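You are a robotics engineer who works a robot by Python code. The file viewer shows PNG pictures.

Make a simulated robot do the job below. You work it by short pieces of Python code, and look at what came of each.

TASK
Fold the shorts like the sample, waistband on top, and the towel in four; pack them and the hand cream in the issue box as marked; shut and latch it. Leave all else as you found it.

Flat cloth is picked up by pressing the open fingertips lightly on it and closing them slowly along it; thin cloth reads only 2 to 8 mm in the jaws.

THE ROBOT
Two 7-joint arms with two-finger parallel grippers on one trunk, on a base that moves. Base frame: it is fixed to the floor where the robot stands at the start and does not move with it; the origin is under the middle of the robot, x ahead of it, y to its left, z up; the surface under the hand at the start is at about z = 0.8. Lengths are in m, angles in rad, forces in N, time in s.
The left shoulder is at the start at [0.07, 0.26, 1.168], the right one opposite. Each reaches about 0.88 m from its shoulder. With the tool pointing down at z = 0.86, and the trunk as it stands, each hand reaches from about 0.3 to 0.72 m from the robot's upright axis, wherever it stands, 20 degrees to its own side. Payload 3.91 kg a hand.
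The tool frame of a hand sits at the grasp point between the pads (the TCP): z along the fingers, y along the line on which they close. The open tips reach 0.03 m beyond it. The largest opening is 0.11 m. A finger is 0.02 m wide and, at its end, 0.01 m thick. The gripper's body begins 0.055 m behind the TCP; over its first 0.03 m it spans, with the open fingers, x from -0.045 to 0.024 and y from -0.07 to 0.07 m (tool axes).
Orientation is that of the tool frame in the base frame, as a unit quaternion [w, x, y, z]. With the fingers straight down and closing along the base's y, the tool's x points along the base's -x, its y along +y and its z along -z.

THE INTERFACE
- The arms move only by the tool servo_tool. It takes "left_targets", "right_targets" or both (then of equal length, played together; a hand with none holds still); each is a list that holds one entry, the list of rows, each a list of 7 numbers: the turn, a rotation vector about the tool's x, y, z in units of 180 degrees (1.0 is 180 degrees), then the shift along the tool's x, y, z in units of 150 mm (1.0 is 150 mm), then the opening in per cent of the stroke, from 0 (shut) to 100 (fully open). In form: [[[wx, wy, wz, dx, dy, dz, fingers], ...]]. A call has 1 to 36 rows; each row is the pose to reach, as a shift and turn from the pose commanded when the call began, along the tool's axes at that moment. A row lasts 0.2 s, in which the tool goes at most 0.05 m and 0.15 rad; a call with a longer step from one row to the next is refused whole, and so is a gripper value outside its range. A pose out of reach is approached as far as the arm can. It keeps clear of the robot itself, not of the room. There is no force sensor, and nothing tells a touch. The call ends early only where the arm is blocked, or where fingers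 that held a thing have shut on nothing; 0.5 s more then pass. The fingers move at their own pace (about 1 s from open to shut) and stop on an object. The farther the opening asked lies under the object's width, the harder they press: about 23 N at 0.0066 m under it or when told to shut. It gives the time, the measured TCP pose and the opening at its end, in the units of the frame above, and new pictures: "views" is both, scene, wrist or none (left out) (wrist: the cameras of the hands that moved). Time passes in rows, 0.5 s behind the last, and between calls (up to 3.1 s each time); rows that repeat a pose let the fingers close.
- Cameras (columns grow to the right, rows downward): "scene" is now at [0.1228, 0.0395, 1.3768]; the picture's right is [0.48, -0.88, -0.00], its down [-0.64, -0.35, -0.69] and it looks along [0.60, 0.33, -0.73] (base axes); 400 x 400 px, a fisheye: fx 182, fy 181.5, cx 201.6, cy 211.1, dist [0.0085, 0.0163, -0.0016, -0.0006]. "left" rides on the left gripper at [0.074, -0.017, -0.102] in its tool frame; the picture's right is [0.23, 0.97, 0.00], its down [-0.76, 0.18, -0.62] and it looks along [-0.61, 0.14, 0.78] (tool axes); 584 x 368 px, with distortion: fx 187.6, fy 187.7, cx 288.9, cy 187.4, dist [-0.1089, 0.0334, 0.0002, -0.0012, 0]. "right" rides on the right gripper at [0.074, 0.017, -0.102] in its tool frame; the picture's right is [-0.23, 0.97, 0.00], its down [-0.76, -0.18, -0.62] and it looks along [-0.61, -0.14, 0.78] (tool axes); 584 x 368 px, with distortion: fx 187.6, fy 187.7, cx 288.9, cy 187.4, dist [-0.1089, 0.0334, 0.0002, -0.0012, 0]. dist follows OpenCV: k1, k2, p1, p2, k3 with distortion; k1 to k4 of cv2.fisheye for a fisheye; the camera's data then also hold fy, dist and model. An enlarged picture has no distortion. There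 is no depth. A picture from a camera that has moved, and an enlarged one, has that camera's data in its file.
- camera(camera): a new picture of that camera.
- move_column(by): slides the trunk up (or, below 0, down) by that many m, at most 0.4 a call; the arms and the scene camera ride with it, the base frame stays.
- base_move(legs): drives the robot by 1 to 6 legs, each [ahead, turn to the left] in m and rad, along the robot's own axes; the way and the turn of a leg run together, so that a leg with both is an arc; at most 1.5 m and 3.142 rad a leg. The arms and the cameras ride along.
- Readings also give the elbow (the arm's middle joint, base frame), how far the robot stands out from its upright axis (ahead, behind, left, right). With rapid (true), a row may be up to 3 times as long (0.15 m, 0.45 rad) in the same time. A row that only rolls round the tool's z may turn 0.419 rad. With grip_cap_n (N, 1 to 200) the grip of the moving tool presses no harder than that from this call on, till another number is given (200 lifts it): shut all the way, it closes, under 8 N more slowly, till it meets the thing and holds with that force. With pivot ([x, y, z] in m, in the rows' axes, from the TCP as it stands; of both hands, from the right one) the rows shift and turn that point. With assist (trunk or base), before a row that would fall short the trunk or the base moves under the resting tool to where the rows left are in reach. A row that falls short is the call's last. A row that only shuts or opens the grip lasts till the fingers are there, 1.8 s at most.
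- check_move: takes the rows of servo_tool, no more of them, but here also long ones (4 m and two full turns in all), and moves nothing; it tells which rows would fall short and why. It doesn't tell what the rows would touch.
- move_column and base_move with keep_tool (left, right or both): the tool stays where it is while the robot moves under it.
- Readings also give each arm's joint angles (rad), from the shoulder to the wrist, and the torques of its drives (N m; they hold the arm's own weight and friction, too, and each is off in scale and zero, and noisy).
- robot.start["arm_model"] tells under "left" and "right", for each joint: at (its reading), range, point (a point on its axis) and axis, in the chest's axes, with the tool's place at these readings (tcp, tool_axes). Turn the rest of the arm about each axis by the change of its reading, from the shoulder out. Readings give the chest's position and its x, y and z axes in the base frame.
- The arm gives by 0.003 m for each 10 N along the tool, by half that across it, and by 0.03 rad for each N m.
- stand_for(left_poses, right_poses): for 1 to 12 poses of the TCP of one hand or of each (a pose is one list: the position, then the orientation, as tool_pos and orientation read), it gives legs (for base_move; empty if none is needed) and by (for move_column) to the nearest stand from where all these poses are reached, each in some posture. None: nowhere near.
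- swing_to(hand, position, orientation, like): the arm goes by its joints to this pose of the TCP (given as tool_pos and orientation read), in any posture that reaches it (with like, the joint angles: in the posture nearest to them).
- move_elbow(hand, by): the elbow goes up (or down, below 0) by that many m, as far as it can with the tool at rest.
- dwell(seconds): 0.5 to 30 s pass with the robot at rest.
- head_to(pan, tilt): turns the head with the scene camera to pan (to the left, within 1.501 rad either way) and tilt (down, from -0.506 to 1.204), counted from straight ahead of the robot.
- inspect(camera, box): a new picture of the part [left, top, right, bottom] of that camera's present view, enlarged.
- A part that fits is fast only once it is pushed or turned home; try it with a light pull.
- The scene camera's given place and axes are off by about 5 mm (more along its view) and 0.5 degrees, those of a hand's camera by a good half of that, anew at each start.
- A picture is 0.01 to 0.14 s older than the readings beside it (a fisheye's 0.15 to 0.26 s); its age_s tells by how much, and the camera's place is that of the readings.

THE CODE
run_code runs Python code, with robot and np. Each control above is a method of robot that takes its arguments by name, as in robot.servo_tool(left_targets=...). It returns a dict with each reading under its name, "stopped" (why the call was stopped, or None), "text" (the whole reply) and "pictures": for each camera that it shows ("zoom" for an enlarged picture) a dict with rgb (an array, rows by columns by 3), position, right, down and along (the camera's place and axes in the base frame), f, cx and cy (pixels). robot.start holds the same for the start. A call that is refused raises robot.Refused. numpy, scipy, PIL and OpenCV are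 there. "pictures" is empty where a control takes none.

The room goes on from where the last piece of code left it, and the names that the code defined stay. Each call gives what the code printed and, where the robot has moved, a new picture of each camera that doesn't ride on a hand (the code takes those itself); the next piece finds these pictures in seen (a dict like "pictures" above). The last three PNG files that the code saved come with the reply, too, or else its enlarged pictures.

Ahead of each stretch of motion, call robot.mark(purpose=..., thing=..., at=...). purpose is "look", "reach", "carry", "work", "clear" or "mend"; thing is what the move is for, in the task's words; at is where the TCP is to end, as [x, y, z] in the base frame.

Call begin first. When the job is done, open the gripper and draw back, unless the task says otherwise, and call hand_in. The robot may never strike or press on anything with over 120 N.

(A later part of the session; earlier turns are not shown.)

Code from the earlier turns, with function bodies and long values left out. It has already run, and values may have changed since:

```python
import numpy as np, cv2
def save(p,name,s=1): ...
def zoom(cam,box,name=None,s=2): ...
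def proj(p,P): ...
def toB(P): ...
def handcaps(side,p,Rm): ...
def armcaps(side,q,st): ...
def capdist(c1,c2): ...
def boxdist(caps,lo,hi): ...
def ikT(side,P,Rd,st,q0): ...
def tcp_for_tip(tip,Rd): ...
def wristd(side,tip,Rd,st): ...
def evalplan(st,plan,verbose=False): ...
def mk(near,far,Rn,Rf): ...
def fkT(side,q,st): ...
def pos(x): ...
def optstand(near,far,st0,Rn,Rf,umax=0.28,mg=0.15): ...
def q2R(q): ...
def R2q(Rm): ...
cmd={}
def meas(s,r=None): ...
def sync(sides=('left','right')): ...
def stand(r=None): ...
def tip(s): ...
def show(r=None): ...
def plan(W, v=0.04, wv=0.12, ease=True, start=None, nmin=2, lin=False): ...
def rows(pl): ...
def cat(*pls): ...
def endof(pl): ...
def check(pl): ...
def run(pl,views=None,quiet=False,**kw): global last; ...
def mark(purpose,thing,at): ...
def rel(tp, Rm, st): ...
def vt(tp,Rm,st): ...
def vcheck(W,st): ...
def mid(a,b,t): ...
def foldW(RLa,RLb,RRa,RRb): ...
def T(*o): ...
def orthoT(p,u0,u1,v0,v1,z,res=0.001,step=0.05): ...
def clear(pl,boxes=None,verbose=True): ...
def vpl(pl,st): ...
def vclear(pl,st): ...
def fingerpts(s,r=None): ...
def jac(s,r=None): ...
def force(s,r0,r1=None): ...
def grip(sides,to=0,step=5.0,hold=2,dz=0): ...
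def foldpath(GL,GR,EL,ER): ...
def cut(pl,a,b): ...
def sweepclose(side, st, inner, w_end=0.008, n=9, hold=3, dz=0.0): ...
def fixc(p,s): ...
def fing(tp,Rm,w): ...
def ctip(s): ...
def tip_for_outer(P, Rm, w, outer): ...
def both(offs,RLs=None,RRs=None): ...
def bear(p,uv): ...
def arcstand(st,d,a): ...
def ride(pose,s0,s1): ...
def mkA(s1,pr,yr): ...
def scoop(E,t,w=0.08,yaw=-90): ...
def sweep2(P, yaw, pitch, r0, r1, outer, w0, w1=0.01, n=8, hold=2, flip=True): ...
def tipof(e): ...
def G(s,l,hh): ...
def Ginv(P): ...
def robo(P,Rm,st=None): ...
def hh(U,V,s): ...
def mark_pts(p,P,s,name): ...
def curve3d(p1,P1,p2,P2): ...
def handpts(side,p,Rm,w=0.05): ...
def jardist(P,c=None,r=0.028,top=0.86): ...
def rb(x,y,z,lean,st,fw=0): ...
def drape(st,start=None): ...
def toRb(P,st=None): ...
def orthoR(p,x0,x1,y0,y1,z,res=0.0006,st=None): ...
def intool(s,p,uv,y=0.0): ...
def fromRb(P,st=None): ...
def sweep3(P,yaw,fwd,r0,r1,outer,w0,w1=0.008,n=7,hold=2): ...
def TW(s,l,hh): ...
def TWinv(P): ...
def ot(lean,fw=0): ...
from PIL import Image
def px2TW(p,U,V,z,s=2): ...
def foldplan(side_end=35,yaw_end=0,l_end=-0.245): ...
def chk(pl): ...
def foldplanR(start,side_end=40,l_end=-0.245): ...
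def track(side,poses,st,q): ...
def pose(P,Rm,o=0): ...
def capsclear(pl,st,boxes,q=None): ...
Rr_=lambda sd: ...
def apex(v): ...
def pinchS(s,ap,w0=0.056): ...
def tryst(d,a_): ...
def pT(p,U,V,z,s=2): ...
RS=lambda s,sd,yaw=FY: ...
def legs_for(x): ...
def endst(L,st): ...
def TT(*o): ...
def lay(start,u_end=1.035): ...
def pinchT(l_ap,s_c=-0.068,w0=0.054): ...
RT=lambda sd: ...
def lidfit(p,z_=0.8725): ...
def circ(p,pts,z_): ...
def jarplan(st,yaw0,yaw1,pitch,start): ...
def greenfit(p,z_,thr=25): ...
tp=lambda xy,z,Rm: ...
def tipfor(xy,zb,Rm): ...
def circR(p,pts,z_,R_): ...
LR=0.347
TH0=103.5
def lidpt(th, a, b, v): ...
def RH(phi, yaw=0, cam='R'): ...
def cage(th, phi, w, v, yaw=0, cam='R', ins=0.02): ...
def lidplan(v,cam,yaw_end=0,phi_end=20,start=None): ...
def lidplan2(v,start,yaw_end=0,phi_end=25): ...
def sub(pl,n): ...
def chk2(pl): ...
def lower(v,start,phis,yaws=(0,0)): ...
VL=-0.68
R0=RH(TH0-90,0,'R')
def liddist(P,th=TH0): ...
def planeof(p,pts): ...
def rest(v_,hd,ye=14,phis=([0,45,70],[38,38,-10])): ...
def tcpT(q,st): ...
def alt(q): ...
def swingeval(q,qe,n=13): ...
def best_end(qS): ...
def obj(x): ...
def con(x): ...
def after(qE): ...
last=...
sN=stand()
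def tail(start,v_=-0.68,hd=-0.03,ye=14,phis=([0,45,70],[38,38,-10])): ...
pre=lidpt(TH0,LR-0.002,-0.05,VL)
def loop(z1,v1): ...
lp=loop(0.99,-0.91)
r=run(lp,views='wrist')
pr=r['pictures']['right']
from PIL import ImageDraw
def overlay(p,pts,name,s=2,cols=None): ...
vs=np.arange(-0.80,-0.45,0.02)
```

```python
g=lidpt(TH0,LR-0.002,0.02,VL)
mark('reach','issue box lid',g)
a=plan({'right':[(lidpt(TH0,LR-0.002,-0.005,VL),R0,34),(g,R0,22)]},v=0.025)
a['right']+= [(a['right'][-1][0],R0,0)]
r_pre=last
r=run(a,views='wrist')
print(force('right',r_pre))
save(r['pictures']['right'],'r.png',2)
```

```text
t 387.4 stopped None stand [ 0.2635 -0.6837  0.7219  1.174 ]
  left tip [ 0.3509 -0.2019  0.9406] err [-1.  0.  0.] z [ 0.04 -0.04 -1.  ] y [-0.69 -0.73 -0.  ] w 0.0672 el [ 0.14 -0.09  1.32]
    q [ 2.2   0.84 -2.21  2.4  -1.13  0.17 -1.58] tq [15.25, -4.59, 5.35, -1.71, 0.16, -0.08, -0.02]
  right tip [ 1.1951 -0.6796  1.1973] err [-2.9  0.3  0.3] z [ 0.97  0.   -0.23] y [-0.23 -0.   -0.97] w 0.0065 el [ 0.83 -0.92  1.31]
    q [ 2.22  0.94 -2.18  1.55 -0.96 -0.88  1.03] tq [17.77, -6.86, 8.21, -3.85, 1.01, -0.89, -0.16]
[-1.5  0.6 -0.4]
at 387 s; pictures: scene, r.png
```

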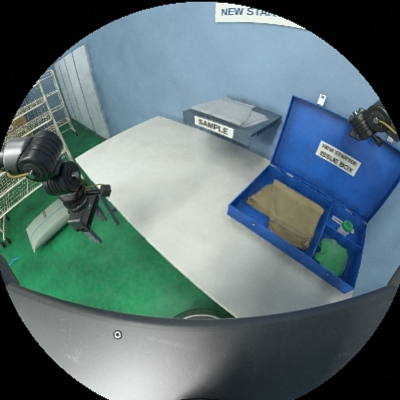

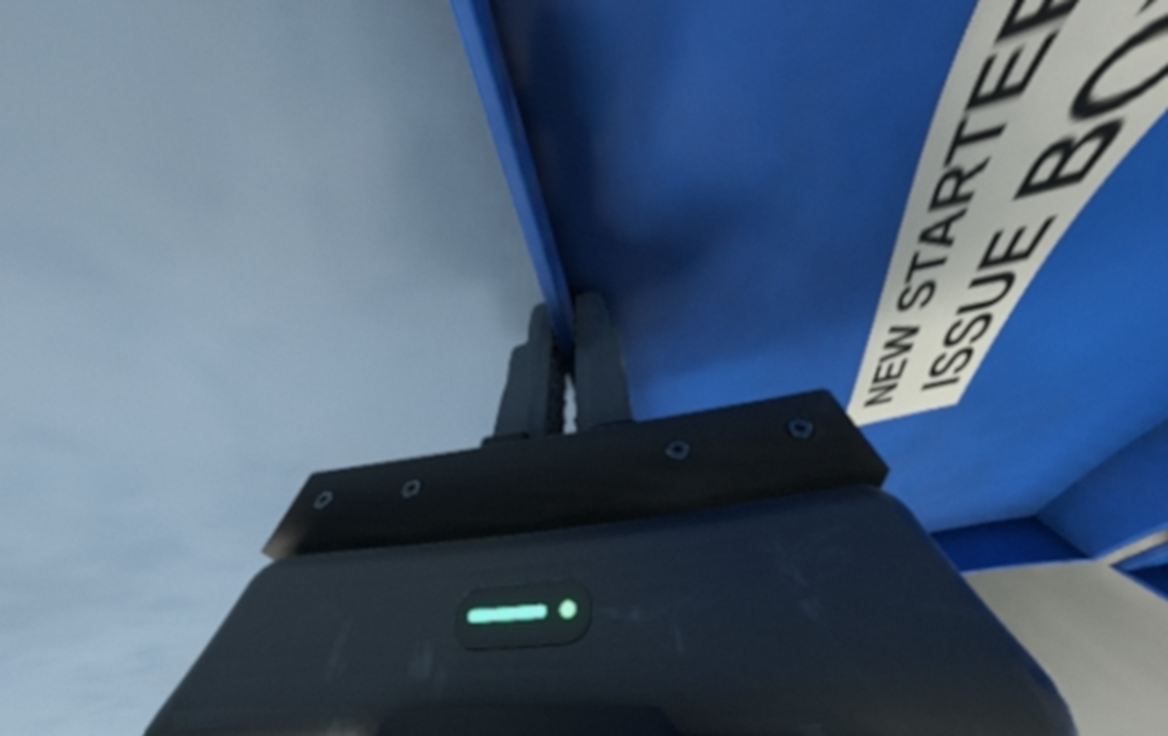

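```python
b=plan({'right':[(lidpt(t,LR-0.002,0.02,VL),RH(t-90,0,'R'),0) for t in (99,95,90,85,80,75,70)]},v=0.028,wv=0.085)
print(len(b['right']),chk2(b))
mark('work','issue box lid',lidpt(70,LR-0.002,0.02,VL))
r_pre=last
r=run(b,views='wrist')
print(force('right',r_pre))
save(r['pictures']['right'],'r.png',2)
```

```text
10 every row is in reach
t 391.5 stopped None stand [ 0.2655 -0.6837  0.722   1.1726]
  left tip [ 0.3524 -0.2018  0.9404] err [ 0.6  0.1 -0.2] z [ 0.04 -0.04 -1.  ] y [-0.69 -0.73 -0.  ] w 0.0672 el [ 0.14 -0.09  1.32]
    q [ 2.2   0.84 -2.21  2.4  -1.13  0.18 -1.58] tq [15.4, -4.2, 5.32, -1.3, 0.01, 0.05, 0.0]
  right tip [ 0.9989 -0.6805  1.1961] err [ 0.3 -0.5 -1.5] z [ 0.93 -0.    0.36] y [ 0.36  0.   -0.93] w 0.0054 el [ 0.85 -0.96  1.16]
    q [ 1.45  1.13 -1.38  2.3  -0.98 -2.04  0.83] tq [15.95, 1.3, 9.01, 0.49, 0.54, -1.01, -0.06]
[21.2 21.8  4.3]
at 392 s; pictures: scene, r.png
```

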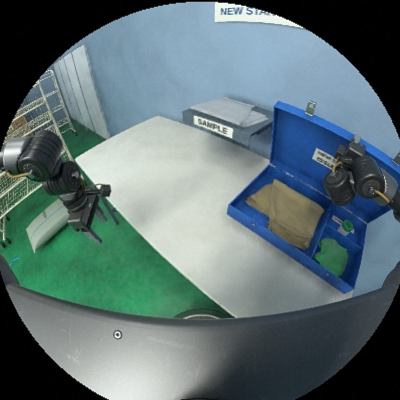

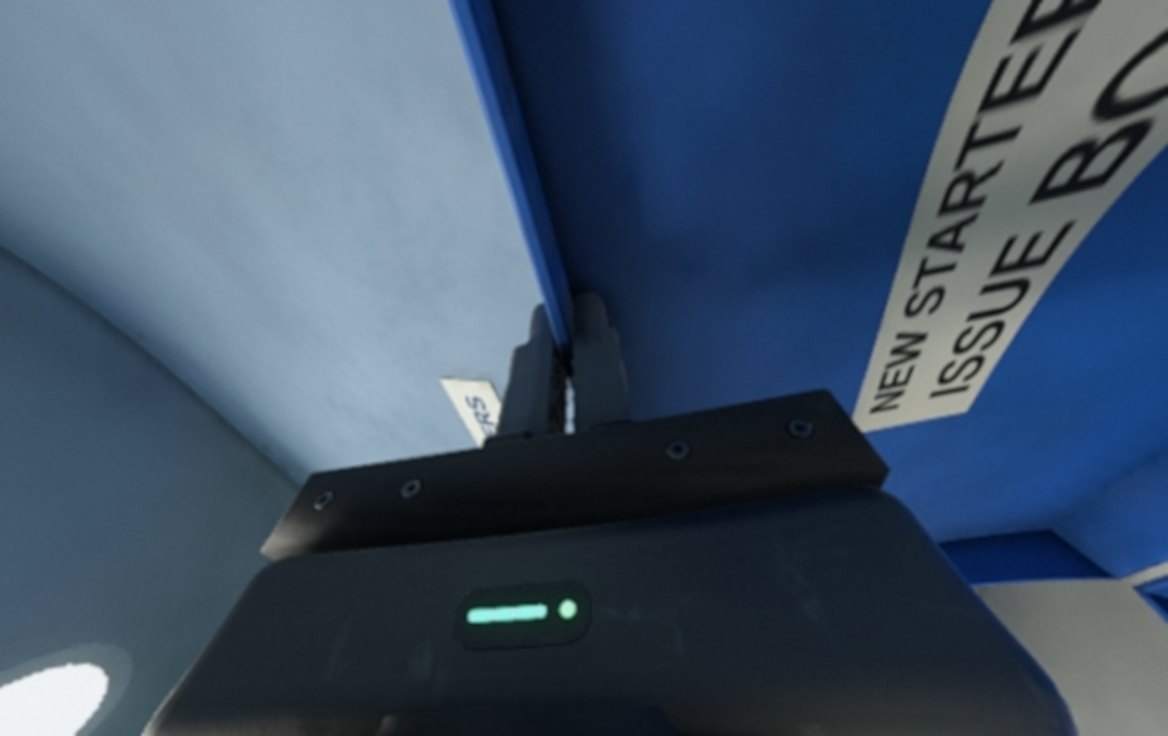

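```python
phis=([0,45,70],[38,38,-10]); ye=14
def cg(t,w=0.075,ins=0.02): return cage(t,np.interp(t,*phis),w,VL,np.interp(t,[0,45,70],[ye,ye,0]),'R',ins)
stF=sN+[0,0,-0.03-sN[2],0]
for t0 in (70,68,66,64):
    c0=plan({'right':[cg(t0,ins=0.024)]})
    tr={'right':[vpl({'right':[c0['right'][-1]]},sN+(stF-sN)*t)['right'][0] for t in (0.33,0.66,1)]}
    c=plan({'right':[cg(t) for t in (62,52,40,28,15,3)]},start=endof(c0))
    print(t0,len(c0['right']),len(c['right']),chk2(cat(c0,tr,sub(vpl(c,stF),9))))
print(last['text'])
```

```text
70 4 15 every row is in reach
68 5 15 right hand would fall short: row 4, 5, 6, 7, 8, 9, 10, 11, 12, 13, 14, 15, 16, 17 (row 4: the arm would meet the robot's body; short by 0.009 m and 0.052 rad; another posture of the arm reaches the last pose; with assist the robot
66 5 14 right hand would fall short: row 4, 5, 6, 7, 8, 9, 10, 11, 12, 13, 14, 15, 16, 17 (row 4: the arm would meet the robot's body; short by 0.009 m and 0.07 rad; another posture of the arm reaches the last pose; with assist the robot 
64 6 14 right hand would fall short: row 4, 5, 6, 7, 8, 9, 10, 11, 12, 13, 14, 15, 16, 17, 18 (row 4: the arm would meet the robot's body; short by 0.01 m and 0.087 rad; another posture of the arm reaches the last pose; with assist the ro
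time_s: 391.5
left_tool_pos: [0.4027, -0.0382, 0.9704]
left_orientation: [0.004, 0.986, -0.165, 0.027]
left_gripper_width: 0.0672
left_joint angles: [2.204, 0.845, -2.208, 2.4, -1.127, 0.175, -1.583]
left_joint torques: [15.4, -4.2, 5.32, -1.3, 0.01, 0.05, 0.0]
left_elbow: [0.165, -0.025, 1.318]
right_tool_pos: [1.165, -0.22, 1.1853]
right_orientation: [0.693, -0.475, 0.308, -0.447]
right_gripper_width: 0.0054
right_joint angles: [1.447, 1.133, -1.379, 2.295, -0.981, -2.039, 0.827]
right_joint torques: [15.95, 1.3, 9.01, 0.49, 0.54, -1.01, -0.06]
right_elbow: [1.166, -0.522, 1.155]
right joints allow a turn about the tool's z of: [2.094, 0.0]
trunk travel left (down, up): [-0.683, 0.257]
robot x, y, heading: [0.5205, -0.518, 1.147]
stands out: [0.56, 0.28, 0.6, 0.66]
chest position: [0.5236, -0.5136, 1.1726]
chest axes: [[0.4115, 0.9114, -0.0007], [-0.9114, 0.4115, 0.0007], [0.0009, 0.0004, 1.0]]
head pan, tilt: [0.0, 0.902]
at 392 s; pictures: scene
```

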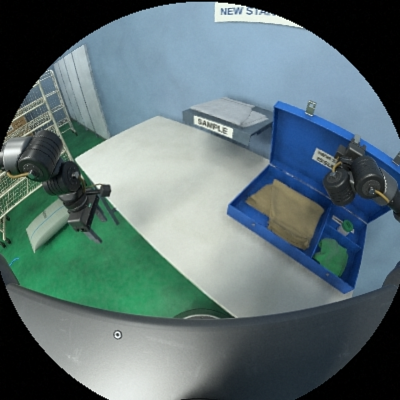

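```python
mark('work','issue box lid',lidpt(70,LR-0.002,0.02,VL))
r=run({'right':[(cmd['right'][0],cmd['right'][1],24)]},views='wrist',quiet=True)
save(r['pictures']['right'],'r0.png',1)
keep=cmd['right']
last=robot.base_move(legs=[[0,float(-0.03-stand()[2])]],keep_tool='right'); print(last['stopped'],last['text'][:200])
sync(); show(); print('tool drift',(cmd['right'][0]-keep[0]).round(4))
r=robot.camera(camera='right'); save(r['pictures']['right'],'r.png',2); pr=r['pictures']['right']
r=robot.camera(camera='scene'); save(r['pictures']['scene'],'s.png',2); ps=r['pictures']['scene']
```

```text
None time_s: 392.8
left_tool_pos: [0.4019, -0.0385, 0.9704]
left_orientation: [0.004, 0.986, -0.165, 0.027]
left_gripper_width: 0.0672
left_joint angles: [2.204, 0.845, -2.208, 2.4, -1.127, 0.175, -1.583]

t 392.8 stopped None stand [ 0.2644 -0.6836  0.722   1.1725]
  left tip [ 0.3515 -0.2018  0.9404] err [0. 0. 0.] z [ 0.04 -0.04 -1.  ] y [-0.69 -0.73 -0.  ] w 0.0672 el [ 0.14 -0.09  1.32]
    q [ 2.2   0.84 -2.21  2.4  -1.13  0.18 -1.58] tq [15.68, -4.66, 5.18, -1.28, 0.08, -0.01, -0.04]
  right tip [ 0.9979 -0.6795  1.1969] err [0. 0. 0.] z [0.94 0.01 0.34] y [ 0.34 -0.   -0.94] w 0.0265 el [ 0.85 -0.96  1.16]
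    q [ 1.45  1.14 -1.37  2.31 -0.96 -2.01  0.8 ] tq [13.96, 2.73, 8.14, -0.6, 0.37, -0.83, -0.07]
tool drift [-0.0009  0.0003 -0.0002]
at 393 s; pictures: scene, r0.png, r.png, s.png
```

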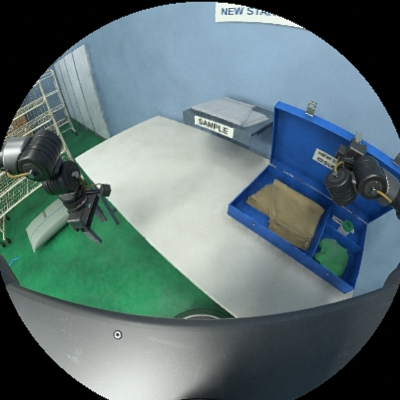

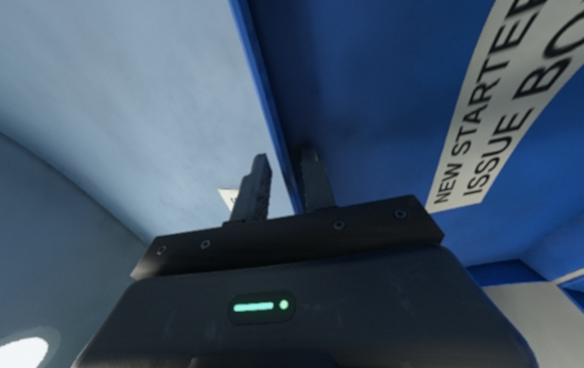

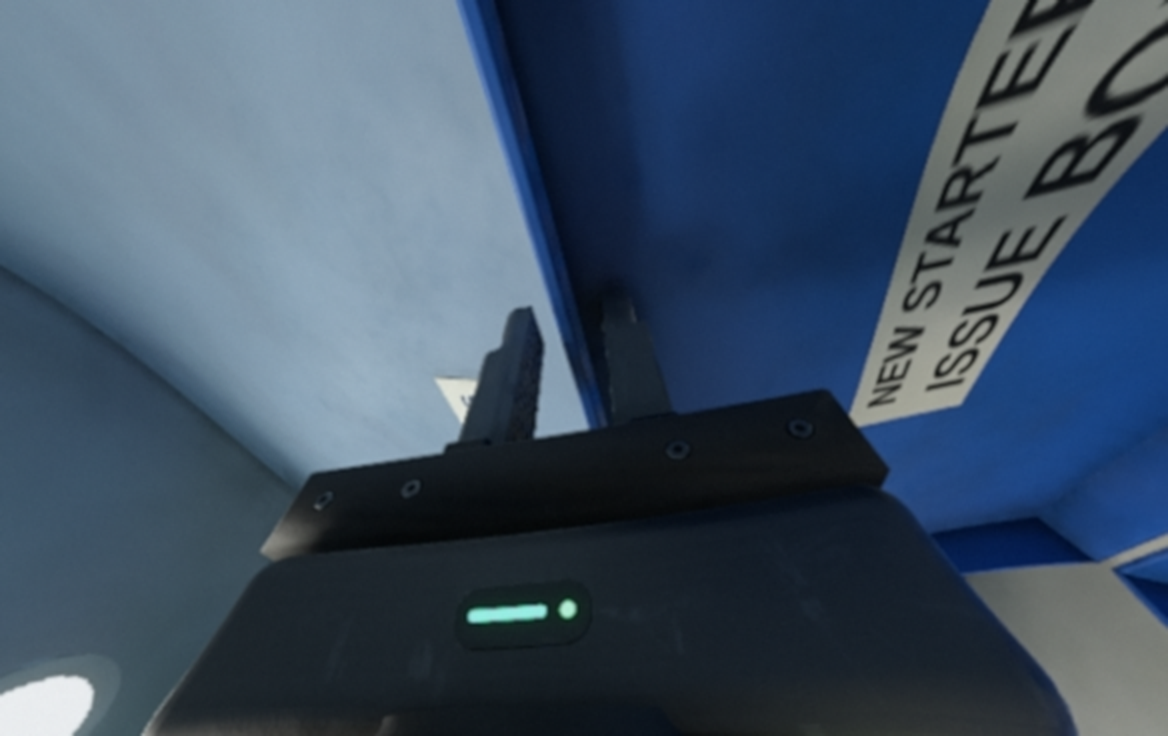

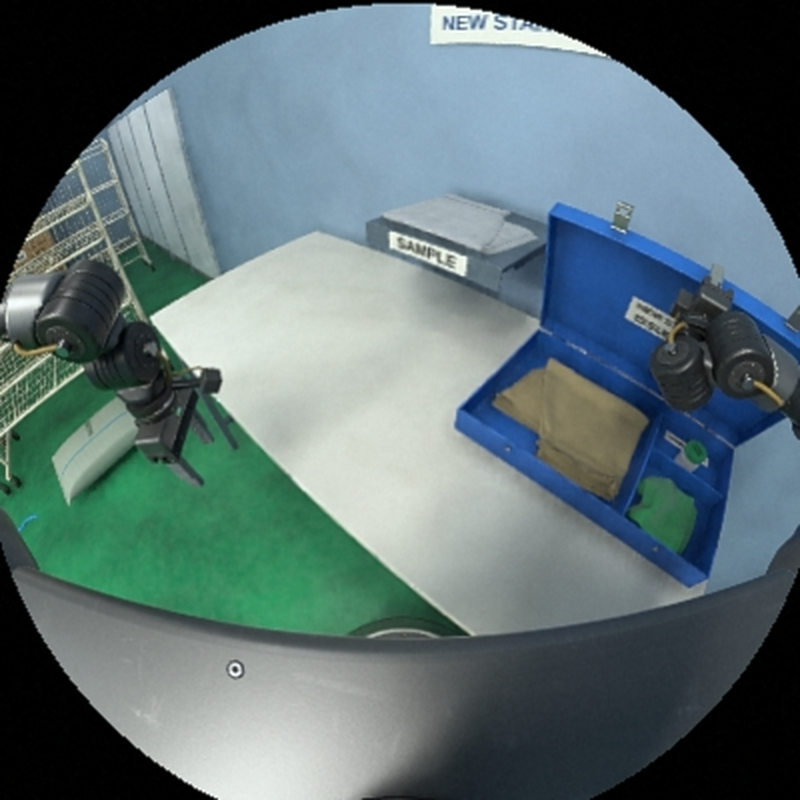

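```python
print(last['text'])
```

```text
time_s: 392.8
left_tool_pos: [0.4019, -0.0385, 0.9704]
left_orientation: [0.004, 0.986, -0.165, 0.027]
left_gripper_width: 0.0672
left_joint angles: [2.204, 0.845, -2.208, 2.4, -1.127, 0.175, -1.583]
left_joint torques: [15.68, -4.66, 5.18, -1.28, 0.08, -0.01, -0.04]
left_elbow: [0.165, -0.026, 1.317]
right_tool_pos: [1.1636, -0.2198, 1.1866]
right_orientation: [0.689, -0.484, 0.308, -0.443]
right_gripper_width: 0.0265
right_joint angles: [1.449, 1.141, -1.37, 2.306, -0.958, -2.011, 0.798]
right_joint torques: [13.96, 2.73, 8.14, -0.6, 0.37, -0.83, -0.07]
right_elbow: [1.167, -0.525, 1.156]
trunk travel left (down, up): [-0.683, 0.257]
robot x, y, heading: [0.5205, -0.518, 1.147]
stands out: [0.56, 0.28, 0.61, 0.66]
chest position: [0.5226, -0.5139, 1.1725]
chest axes: [[0.4115, 0.9114, -0.0001], [-0.9114, 0.4115, -0.0001], [-0.0001, 0.0001, 1.0]]
head pan, tilt: [0.0, 0.902]
cut short: leg 1
at 393 s; pictures: none, as the robot has not moved
```

```python
s0=stand(); cur=(cmd['right'][0],cmd['right'][1],24)
def virt(p,sts): return {'right':[vpl({'right':[p]},s)['right'][0] for s in sts]}
for dh in (-0.1,-0.3,-0.75):
    print(dh,chk2(virt(cur,[s0+[0,0,dh*t,0] for t in np.linspace(0.05,1,20)])))
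# back up instead
for d in (0.1,0.2):
    print('back',d,chk2(virt(cur,[s0+[-d*t*np.cos(s0[2]),-d*t*np.sin(s0[2]),0,0] for t in np.linspace(0.05,1,20)])))
print(np.array([j['range'] for j in robot.start['arm_model']['right']['joints']]) if 'joints' in robot.start['arm_model']['right'] else robot.start['arm_model']['right'])
```

```text
-0.1 every row is in reach
-0.3 every row is in reach
-0.75 every row is in reach
back 0.1 every row is in reach
back 0.2 every row is in reach
{'at': [2.0087, 0.47543, -2.17206, 1.48039, -1.21702, 0.41993, 2.53369], 'range': [[-1.15192, 2.96706], [-0.40143, 2.56563], [-2.56563, 2.56563], [0.03491, 2.51327], [-1.46608, 1.46608], [-2.00713, 2.00713], [-3.00197, 3.00197]], 'point': [[0.0698, -0.1878, 0.0001], [0.0698, -0.2602, 0.0001], [0.1612, -0.3121, 0.0429], [0.3925, -0.4106, 0.1319], [0.567, -0.2669, 0.0711], [0.5929, -0.285, 0.0003], [0.5929, -0.285, -0.0547]], 'axis': [[0.0, -1.0, 0.0], [0.4243, 0.0, -0.9055], [0.8051, -0.4577, 0.3772], [-0.1154, 0.5029, 0.8566], [0.7494, -0.522, 0.4074], [0.5716, 0.8205, -0.0002], [-0.0003, 0.0, -1.0]], 'slides': [False, False, False, False, False, False, False], 'tcp': [0.5929, -0.285, -0.1897], 'tool_axes': [[-1.0, 0.0006, 0.0003], [0.0006, 1.0, 0.0], [-0.0003, 0.0, -1.0]]}
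at 393 s; pictures: scene
```

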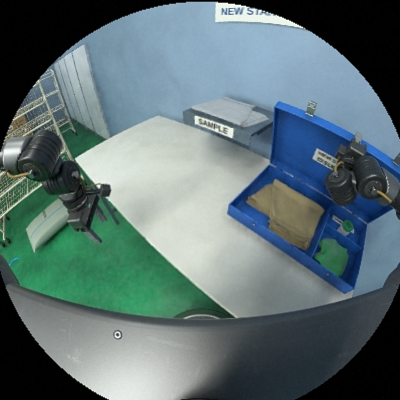

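```python
q=np.array(last['right_joint angles'])
def lowtip(p,Rm,w): n=Rm[:,1]*np.sign(Rm[2,1]); return p+.03*Rm[:,2]-n*w/2
lt=lowtip(*cmd['right'],0.0265); print(lt)
def fromlow(lt,Rm,w): n=Rm[:,1]*np.sign(Rm[2,1]); return lt+n*w/2,Rm,w/0.0011
for phi,w,yaw in [(-10,0.04,0),(-5,0.045,0),(0,0.05,0),(-5,0.045,6),(0,0.05,8)]:
    c0=plan({'right':[fromlow(lt+[0.003,0,-0.003],RH(phi,yaw),w)]})
    e=c0['right'][-1]; q1,er,_=ikT('right',e[0],e[1],s0,q)
    print(phi,w,yaw,q1.round(2),round(er,4),chk2(cat(c0,virt(e,[s0+[0,0,-0.75*t,0] for t in np.linspace(0.1,1,10)]))))
    qq=q1
    for t in (0.1,0.3,0.6,1):
        qq,er,_=ikT('right',e[0],e[1],s0+[0,0,-0.75*t,0],qq); print('   ',t,qq.round(2))
```

```text
[ 1.0024 -0.6795  1.1844]
-10 0.04 0 [ 1.39  1.19 -1.24  2.33 -0.56 -1.87  0.36] 0.0001 every row is in reach
    0.1 [ 1.42  1.06 -1.25  2.27 -0.61 -1.86  0.39]
    0.3 [ 1.49  0.83 -1.32  2.13 -0.73 -1.81  0.51]
    0.6 [ 1.64  0.49 -1.52  1.88 -0.84 -1.69  0.77]
    1 [ 1.88  0.02 -1.88  1.53 -0.74 -1.4   1.05]
-5 0.045 0 [ 1.34  1.2  -1.17  2.34 -0.29 -1.84  0.08] 0.0001 right hand would fall short: row 6, 7, 8, 9, 10, 11, 12, 13, 14, 15 (row 6: the arm would meet the robot's body; short by 0.035 m and 0.052 rad; another posture of the arm reaches the last pose; with assist the robot looks for a p
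    0.1 [ 1.37  1.07 -1.19  2.27 -0.34 -1.82  0.11]
    0.3 [ 1.44  0.85 -1.25  2.14 -0.45 -1.77  0.21]
    0.6 [ 1.58  0.53 -1.42  1.9  -0.55 -1.65  0.4 ]
    1 [ 1.75  0.11 -1.67  1.57 -0.48 -1.4   0.58]
0 0.05 0 [ 1.29  1.19 -1.11  2.33 -0.01 -1.84 -0.22] 0.0 right hand would fall short: row 4, 5, 6, 7, 8, 9, 10, 11, 12, 13, 14, 15 (row 4: the arm would meet the robot's body; short by 0.005 m and 0.087 rad; another posture of the arm reaches the last pose; with assist the robot looks f
    0.1 [ 1.32  1.06 -1.13  2.27 -0.06 -1.82 -0.19]
    0.3 [ 1.38  0.84 -1.18  2.13 -0.15 -1.76 -0.13]
    0.6 [ 1.48  0.53 -1.3   1.91 -0.22 -1.64 -0.01]
    1 [ 1.58  0.14 -1.44  1.57 -0.21 -1.41  0.08]
-5 0.045 6 [ 1.36  1.28 -1.21  2.37 -0.28 -1.69  0.11] 0.0 every row is in reach
    0.1 [ 1.39  1.15 -1.22  2.31 -0.34 -1.68  0.14]
    0.3 [ 1.47  0.91 -1.29  2.17 -0.49 -1.64  0.28]
    0.6 [ 1.67  0.58 -1.54  1.94 -0.59 -1.52  0.54]
    1 [ 1.86  0.14 -1.83  1.62 -0.44 -1.27  0.71]
0 0.05 8 [ 1.29  1.29 -1.18  2.36  0.22 -1.65 -0.36] 0.0002 every row is in reach
    0.1 [ 1.31  1.16 -1.19  2.31  0.17 -1.64 -0.35]
    0.3 [ 1.36  0.93 -1.22  2.18  0.08 -1.59 -0.3 ]
    0.6 [ 1.44  0.61 -1.3   1.96  0.01 -1.47 -0.23]
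    1 [ 1.49  0.21 -1.37  1.63  0.   -1.25 -0.2 ]
at 393 s; pictures: scene
```

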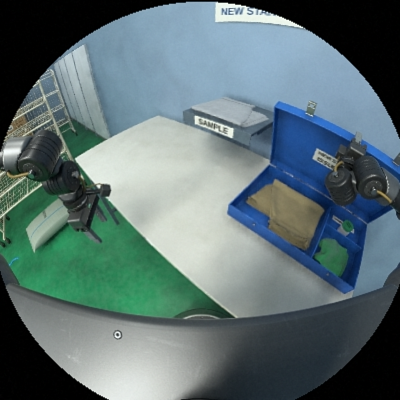

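```python
c0=plan({'right':[fromlow(lt+[0.003,0,-0.003],RH(-7,9),0.045)]})
e=c0['right'][-1]; c0={'right':[(p,Rm,e[2]) for p,Rm,o in c0['right']]}
t_=chk2(cat(c0,virt(e,[s0+[0,0,-0.75*t,0] for t in np.linspace(0.1,1,10)]))); print(t_)
if t_.startswith('every'):
    r=run(c0)
    keep=cmd['right']
    last=robot.base_move(legs=[[0,float(-0.03-stand()[2])]],keep_tool='right'); print(last['stopped'],last['text'][-120:])
    sync(); show(); print('tool drift',(cmd['right'][0]-keep[0]).round(4))
    r=robot.camera(camera='right'); save(r['pictures']['right'],'r.png',2); pr=r['pictures']['right']
    r=robot.camera(camera='scene'); save(r['pictures']['scene'],'s.png',2); ps=r['pictures']['scene']
```

```text
every row is in reach
t 394.9 stopped None stand [ 0.2645 -0.6836  0.722   1.1725]
  left tip [ 0.3517 -0.2017  0.9404] err [0.1 0.  0. ] z [ 0.04 -0.04 -1.  ] y [-0.69 -0.73 -0.  ] w 0.0672 el [ 0.14 -0.09  1.32]
    q [ 2.2   0.84 -2.21  2.4  -1.13  0.18 -1.58] tq [15.66, -4.66, 5.35, -1.47, 0.13, -0.05, 0.01]
  right tip [ 1.003  -0.6805  1.2041] err [ 0.3 -0.5  0.4] z [0.98 0.15 0.12] y [ 0.12  0.02 -0.99] w 0.0456 el [ 0.82 -1.02  1.16]
    q [ 1.41  1.31 -1.23  2.38 -0.48 -1.62  0.32] tq [11.27, 2.59, 8.86, -1.34, 1.05, -0.67, -0.08]
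None 1.1731]
chest axes: [[0.9198, 0.3923, -0.0001], [-0.3923, 0.9198, 0.0], [0.0001, 0.0, 1.0]]
head pan, tilt: [0.0, 0.902]
t 401.9 stopped None stand [ 0.2645 -0.6837 -0.0215  1.1731]
  left tip [ 0.6541 -0.3878  0.9402] err [0. 0. 0.] z [ 0.01 -0.05 -1.  ] y [-1.   -0.07 -0.  ] w 0.0672 el [ 0.57 -0.16  1.32]
    q [ 2.2   0.85 -2.2   2.4  -1.14  0.17 -1.58] tq [16.29, -3.75, 4.92, -1.06, 0.02, -0.06, 0.01]
  right tip [ 1.0028 -0.6729  1.2041] err [0. 0. 0.] z [0.98 0.16 0.12] y [ 0.12  0.02 -0.99] w 0.0456 el [ 0.68 -0.95  1.33]
    q [ 2.04  0.05 -2.1   1.62 -0.49 -1.2   1.07] tq [22.86, 3.41, 7.05, -4.43, 0.85, -0.99, -0.1]
tool drift [0.0002 0.0069 0.0004]
at 402 s; pictures: scene, r.png, s.png
```

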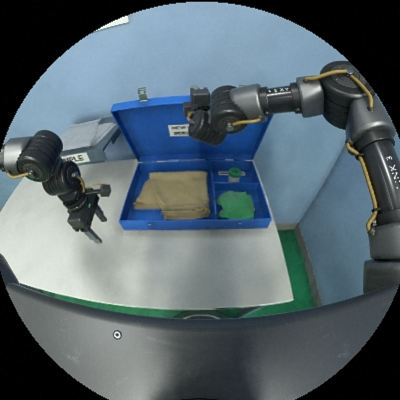

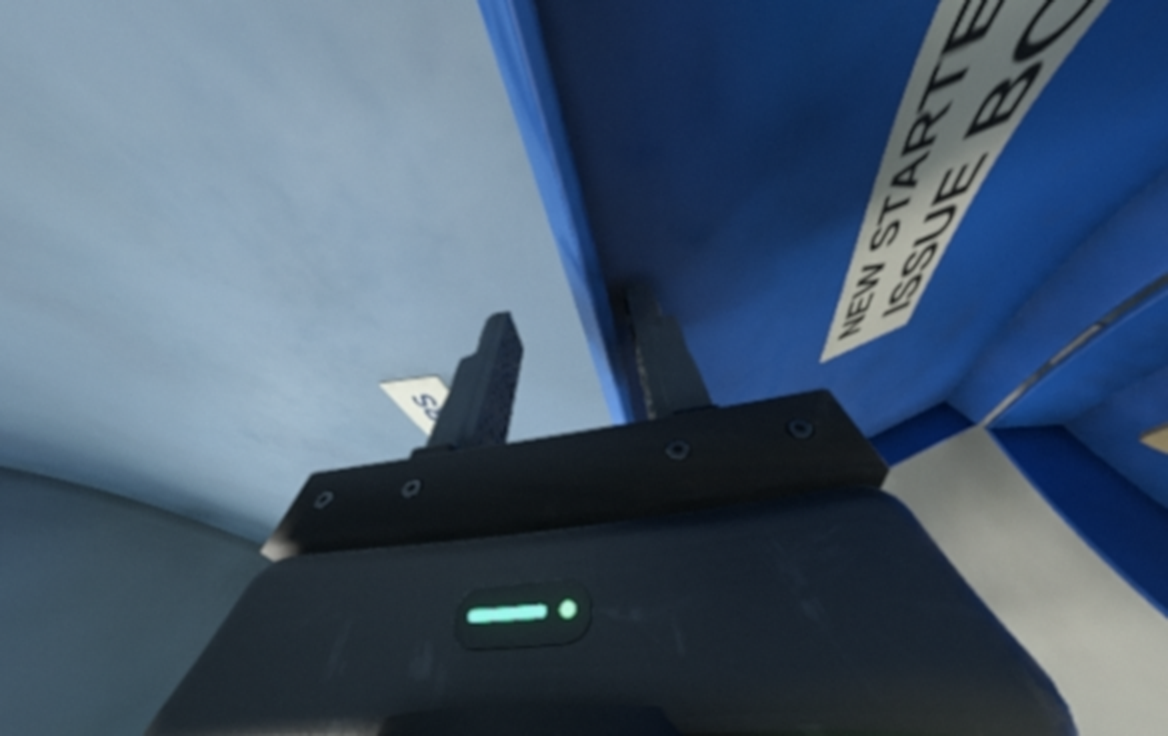

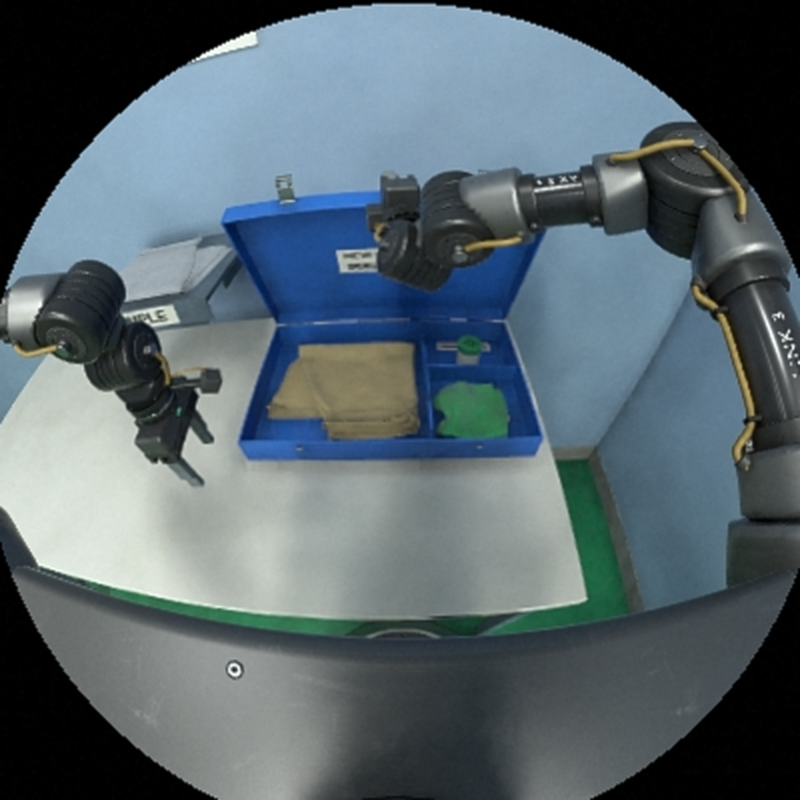

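```python
z1=zoom('scene',[115,140,280,240],'z1.png',2)
z2=zoom('scene',[122,80,162,120],'z2.png',2)
def cg(t,w=0.075,ins=0.02,yaw=14): return cage(t,np.interp(t,[0,45,70],[38,38,-7]),w,-0.674,np.interp(t,[0,55,70],[yaw,yaw,9]),'R',ins)
c=plan({'right':[cg(62,0.06,0.026),cg(52,0.07,0.023)]+[cg(t) for t in (40,28,15,8)]},v=0.035,wv=0.1)
print(len(c['right']),chk2(c))
o=clear(c)
```

```text
2.14 times; it has an f, cx and cy of its own 389.4 (400, 400, 3)
5.70 times; it has an f, cx and cy of its own 1038.1 (400, 400, 3)
16 every row is in reach
ik err 0.0002 arms 0.161 at 13 boxes [0.293] at [0] of 16
at 402 s; pictures: scene, z1.png, z2.png
```

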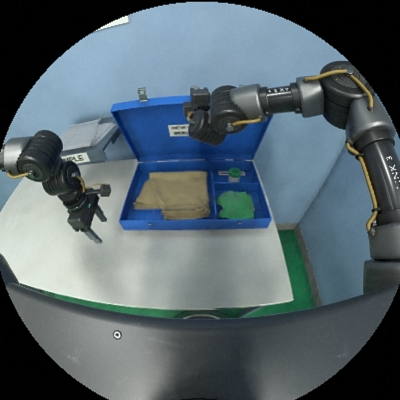

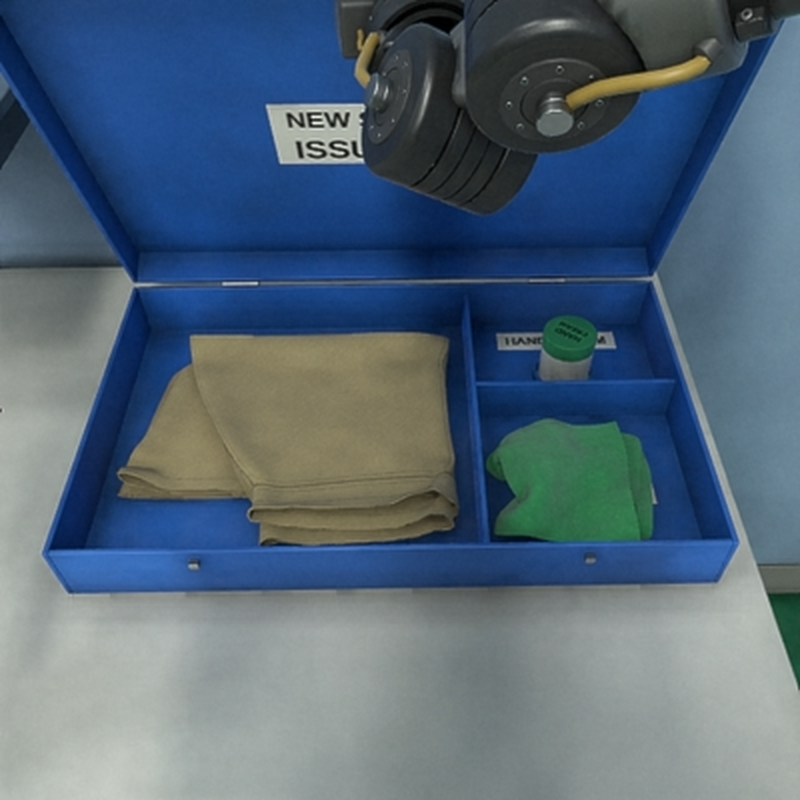

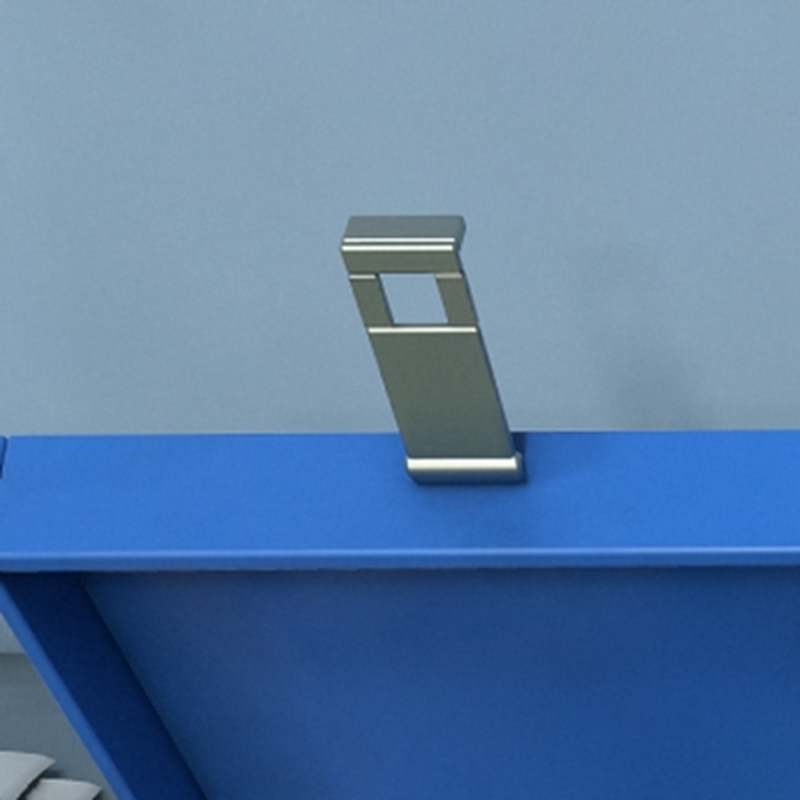

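```python
z1=zoom('scene',[208,165,270,227],'z1.png',2)
z2=zoom('scene',[130,160,215,230],'z2.png',2)
```

```text
5.98 times; it has an f, cx and cy of its own 1089.2 (400, 400, 3)
4.38 times; it has an f, cx and cy of its own 797.9 (400, 400, 3)
at 402 s; pictures: z1.png, z2.png
```

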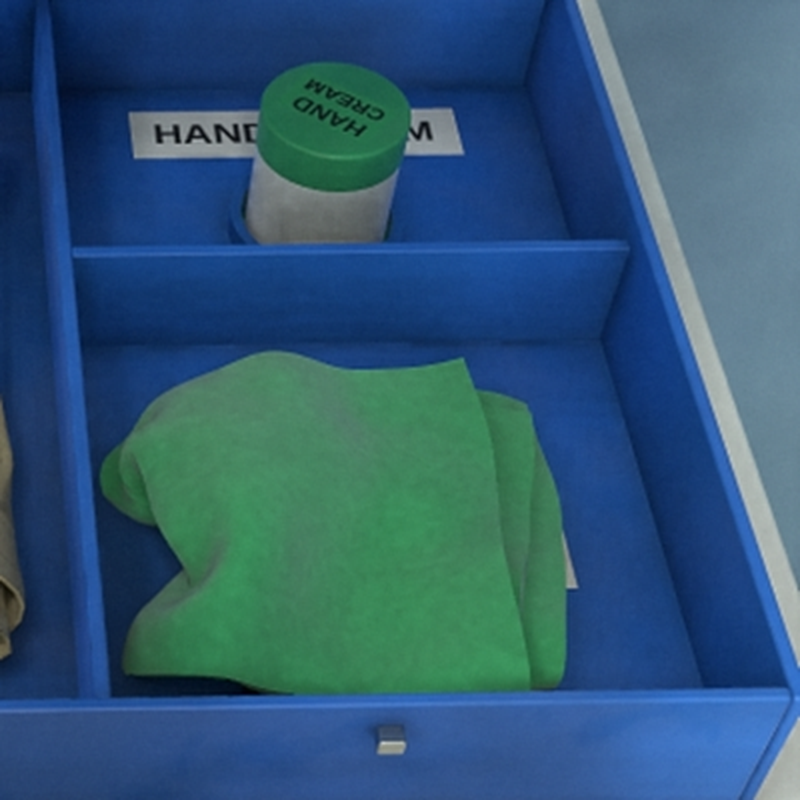

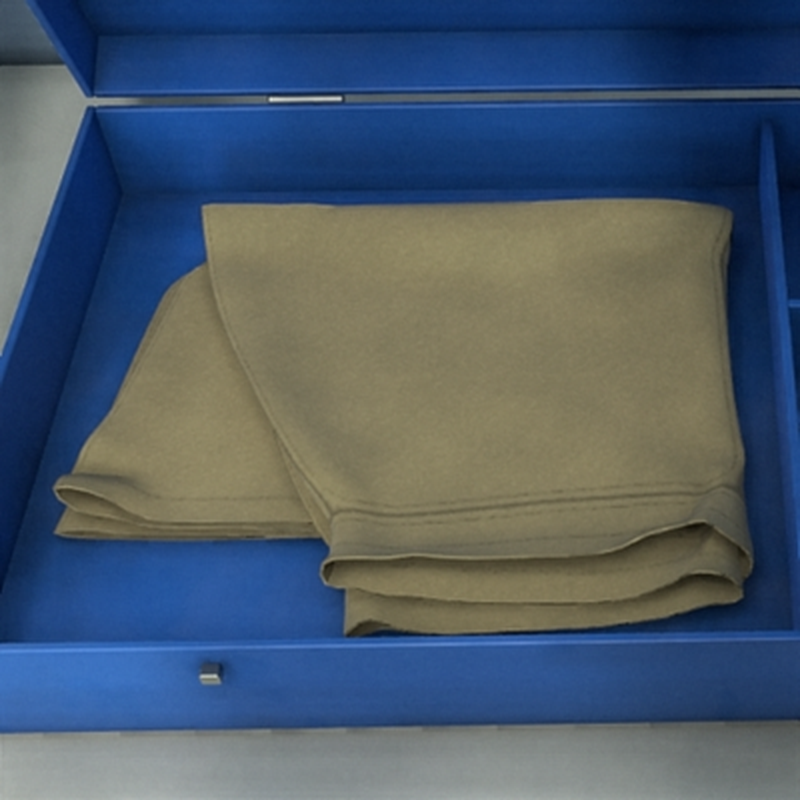

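```python
c=plan({'right':[cg(62,0.06,0.026),cg(52,0.07,0.023)]+[cg(t) for t in (40,28,15,4.5)]},v=0.033,wv=0.09)
# the fingers lead the hand a little
oo=[o for p,Rm,o in c['right']]; oo=oo[1:]+oo[-1:]
c={'right':[(p,Rm,o) for (p,Rm,_),o in zip(c['right'],oo)]}
t_=chk2(c); print(len(c['right']),t_)
if t_.startswith('every'):
    mark('work','issue box lid',c['right'][-1][0])
    r=run(c,views='wrist'); pr=r['pictures']['right']; save(pr,'r.png',2)
    r=robot.camera(camera='left'); pl_=r['pictures']['left']; save(pl_,'l.png',2)
    z1=zoom('scene',[100,140,300,300],'z1.png',2)
```

```text
18 every row is in reach
t 405.8 stopped None stand [ 0.2645 -0.6832 -0.0212  1.174 ]
  left tip [ 0.654  -0.3872  0.94  ] err [ 0.   0.5 -0.2] z [ 0.   -0.05 -1.  ] y [-1.   -0.07  0.  ] w 0.0672 el [ 0.57 -0.16  1.32]
    q [ 2.19  0.85 -2.2   2.4  -1.14  0.17 -1.58] tq [15.91, -4.38, 4.71, -1.46, 0.14, -0.03, -0.01]
  right tip [ 0.7899 -0.6638  0.9091] err [-1.8  0.8 -1.2] z [ 0.76  0.19 -0.62] y [-0.6  -0.15 -0.79] w 0.0751 el [ 0.68 -0.84  1.27]
    q [ 1.89 -0.24 -2.17  2.06 -1.27 -0.84  2.14] tq [19.89, 4.84, 5.1, -2.49, -1.59, -1.48, -0.18]
1.65 times; it has an f, cx and cy of its own 299.6 (400, 400, 3)
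at 406 s; pictures: scene, r.png, l.png, z1.png
```

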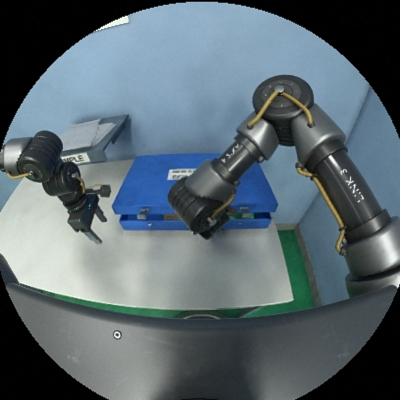

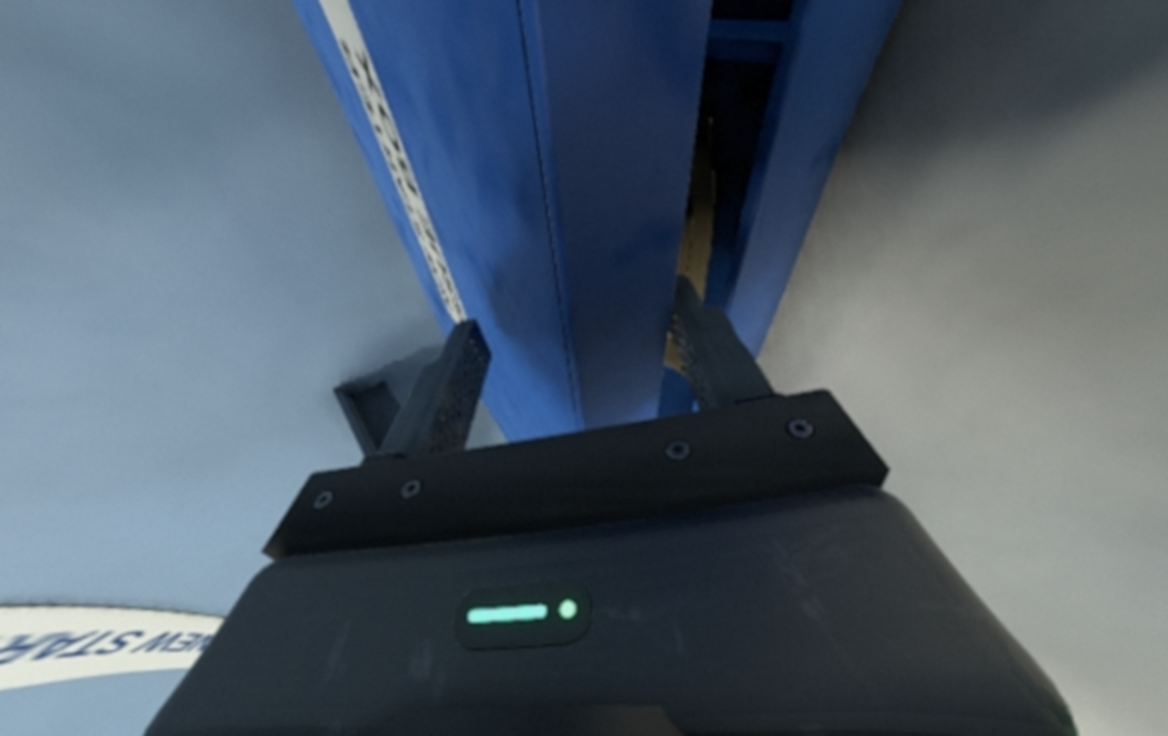

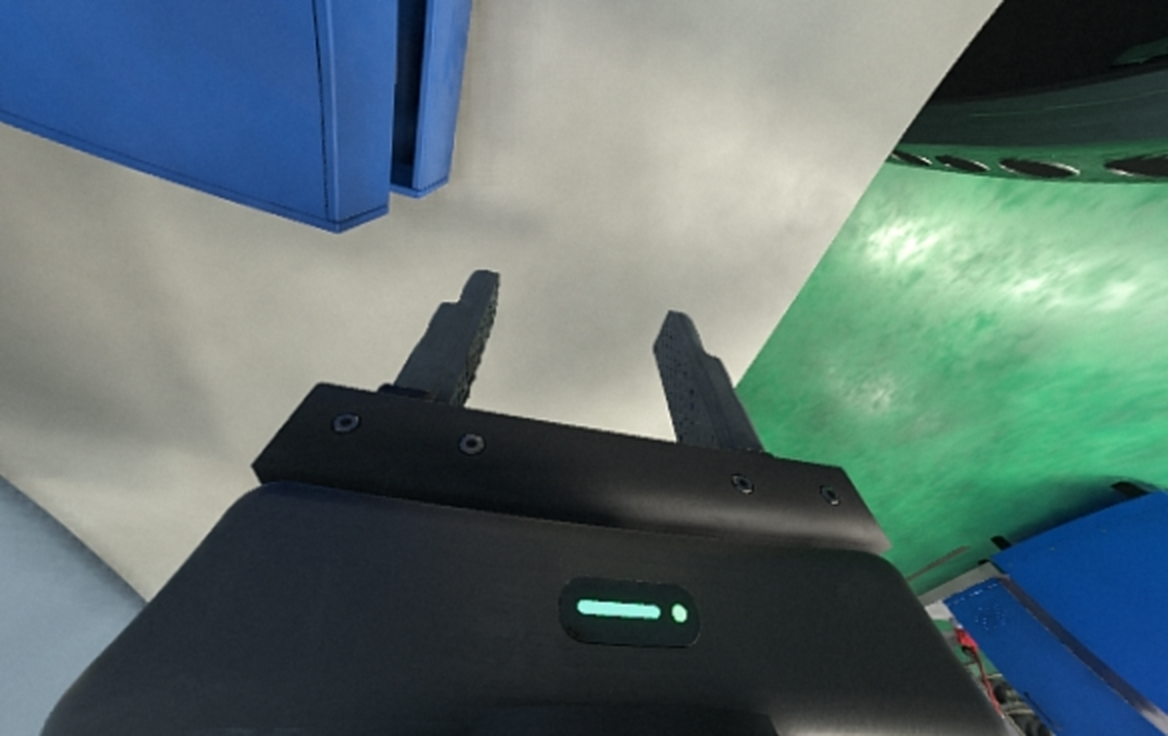

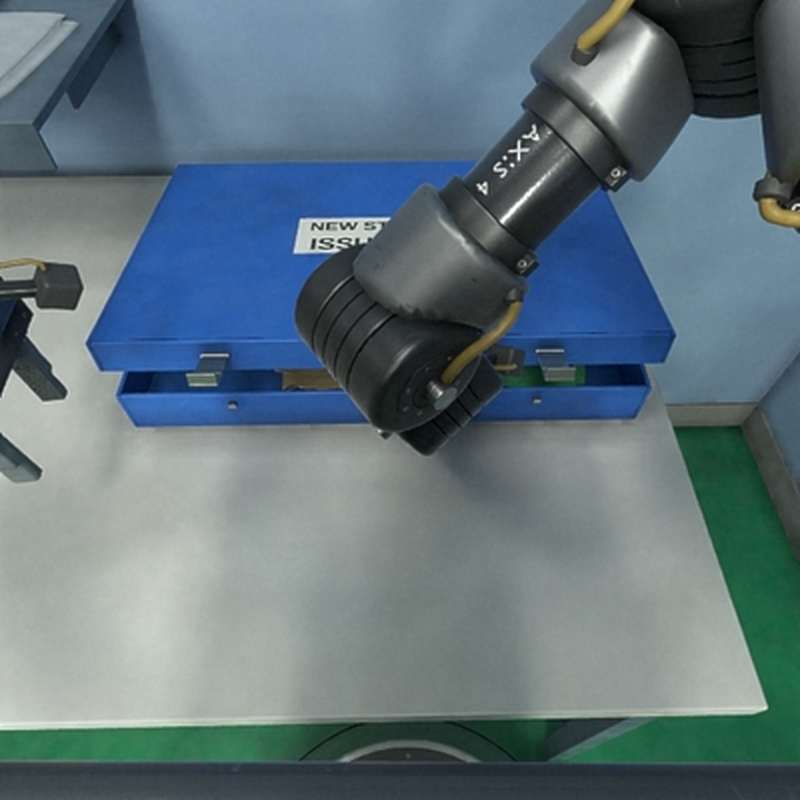

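```python
zl=zoom('scene',[124,192,164,232],'z1.png',2)
zr=zoom('scene',[222,192,262,232],'z2.png',2)
```

```text
8.20 times; it has an f, cx and cy of its own 1492.2 (400, 400, 3)
8.20 times; it has an f, cx and cy of its own 1492.2 (400, 400, 3)
at 406 s; pictures: z1.png, z2.png
```

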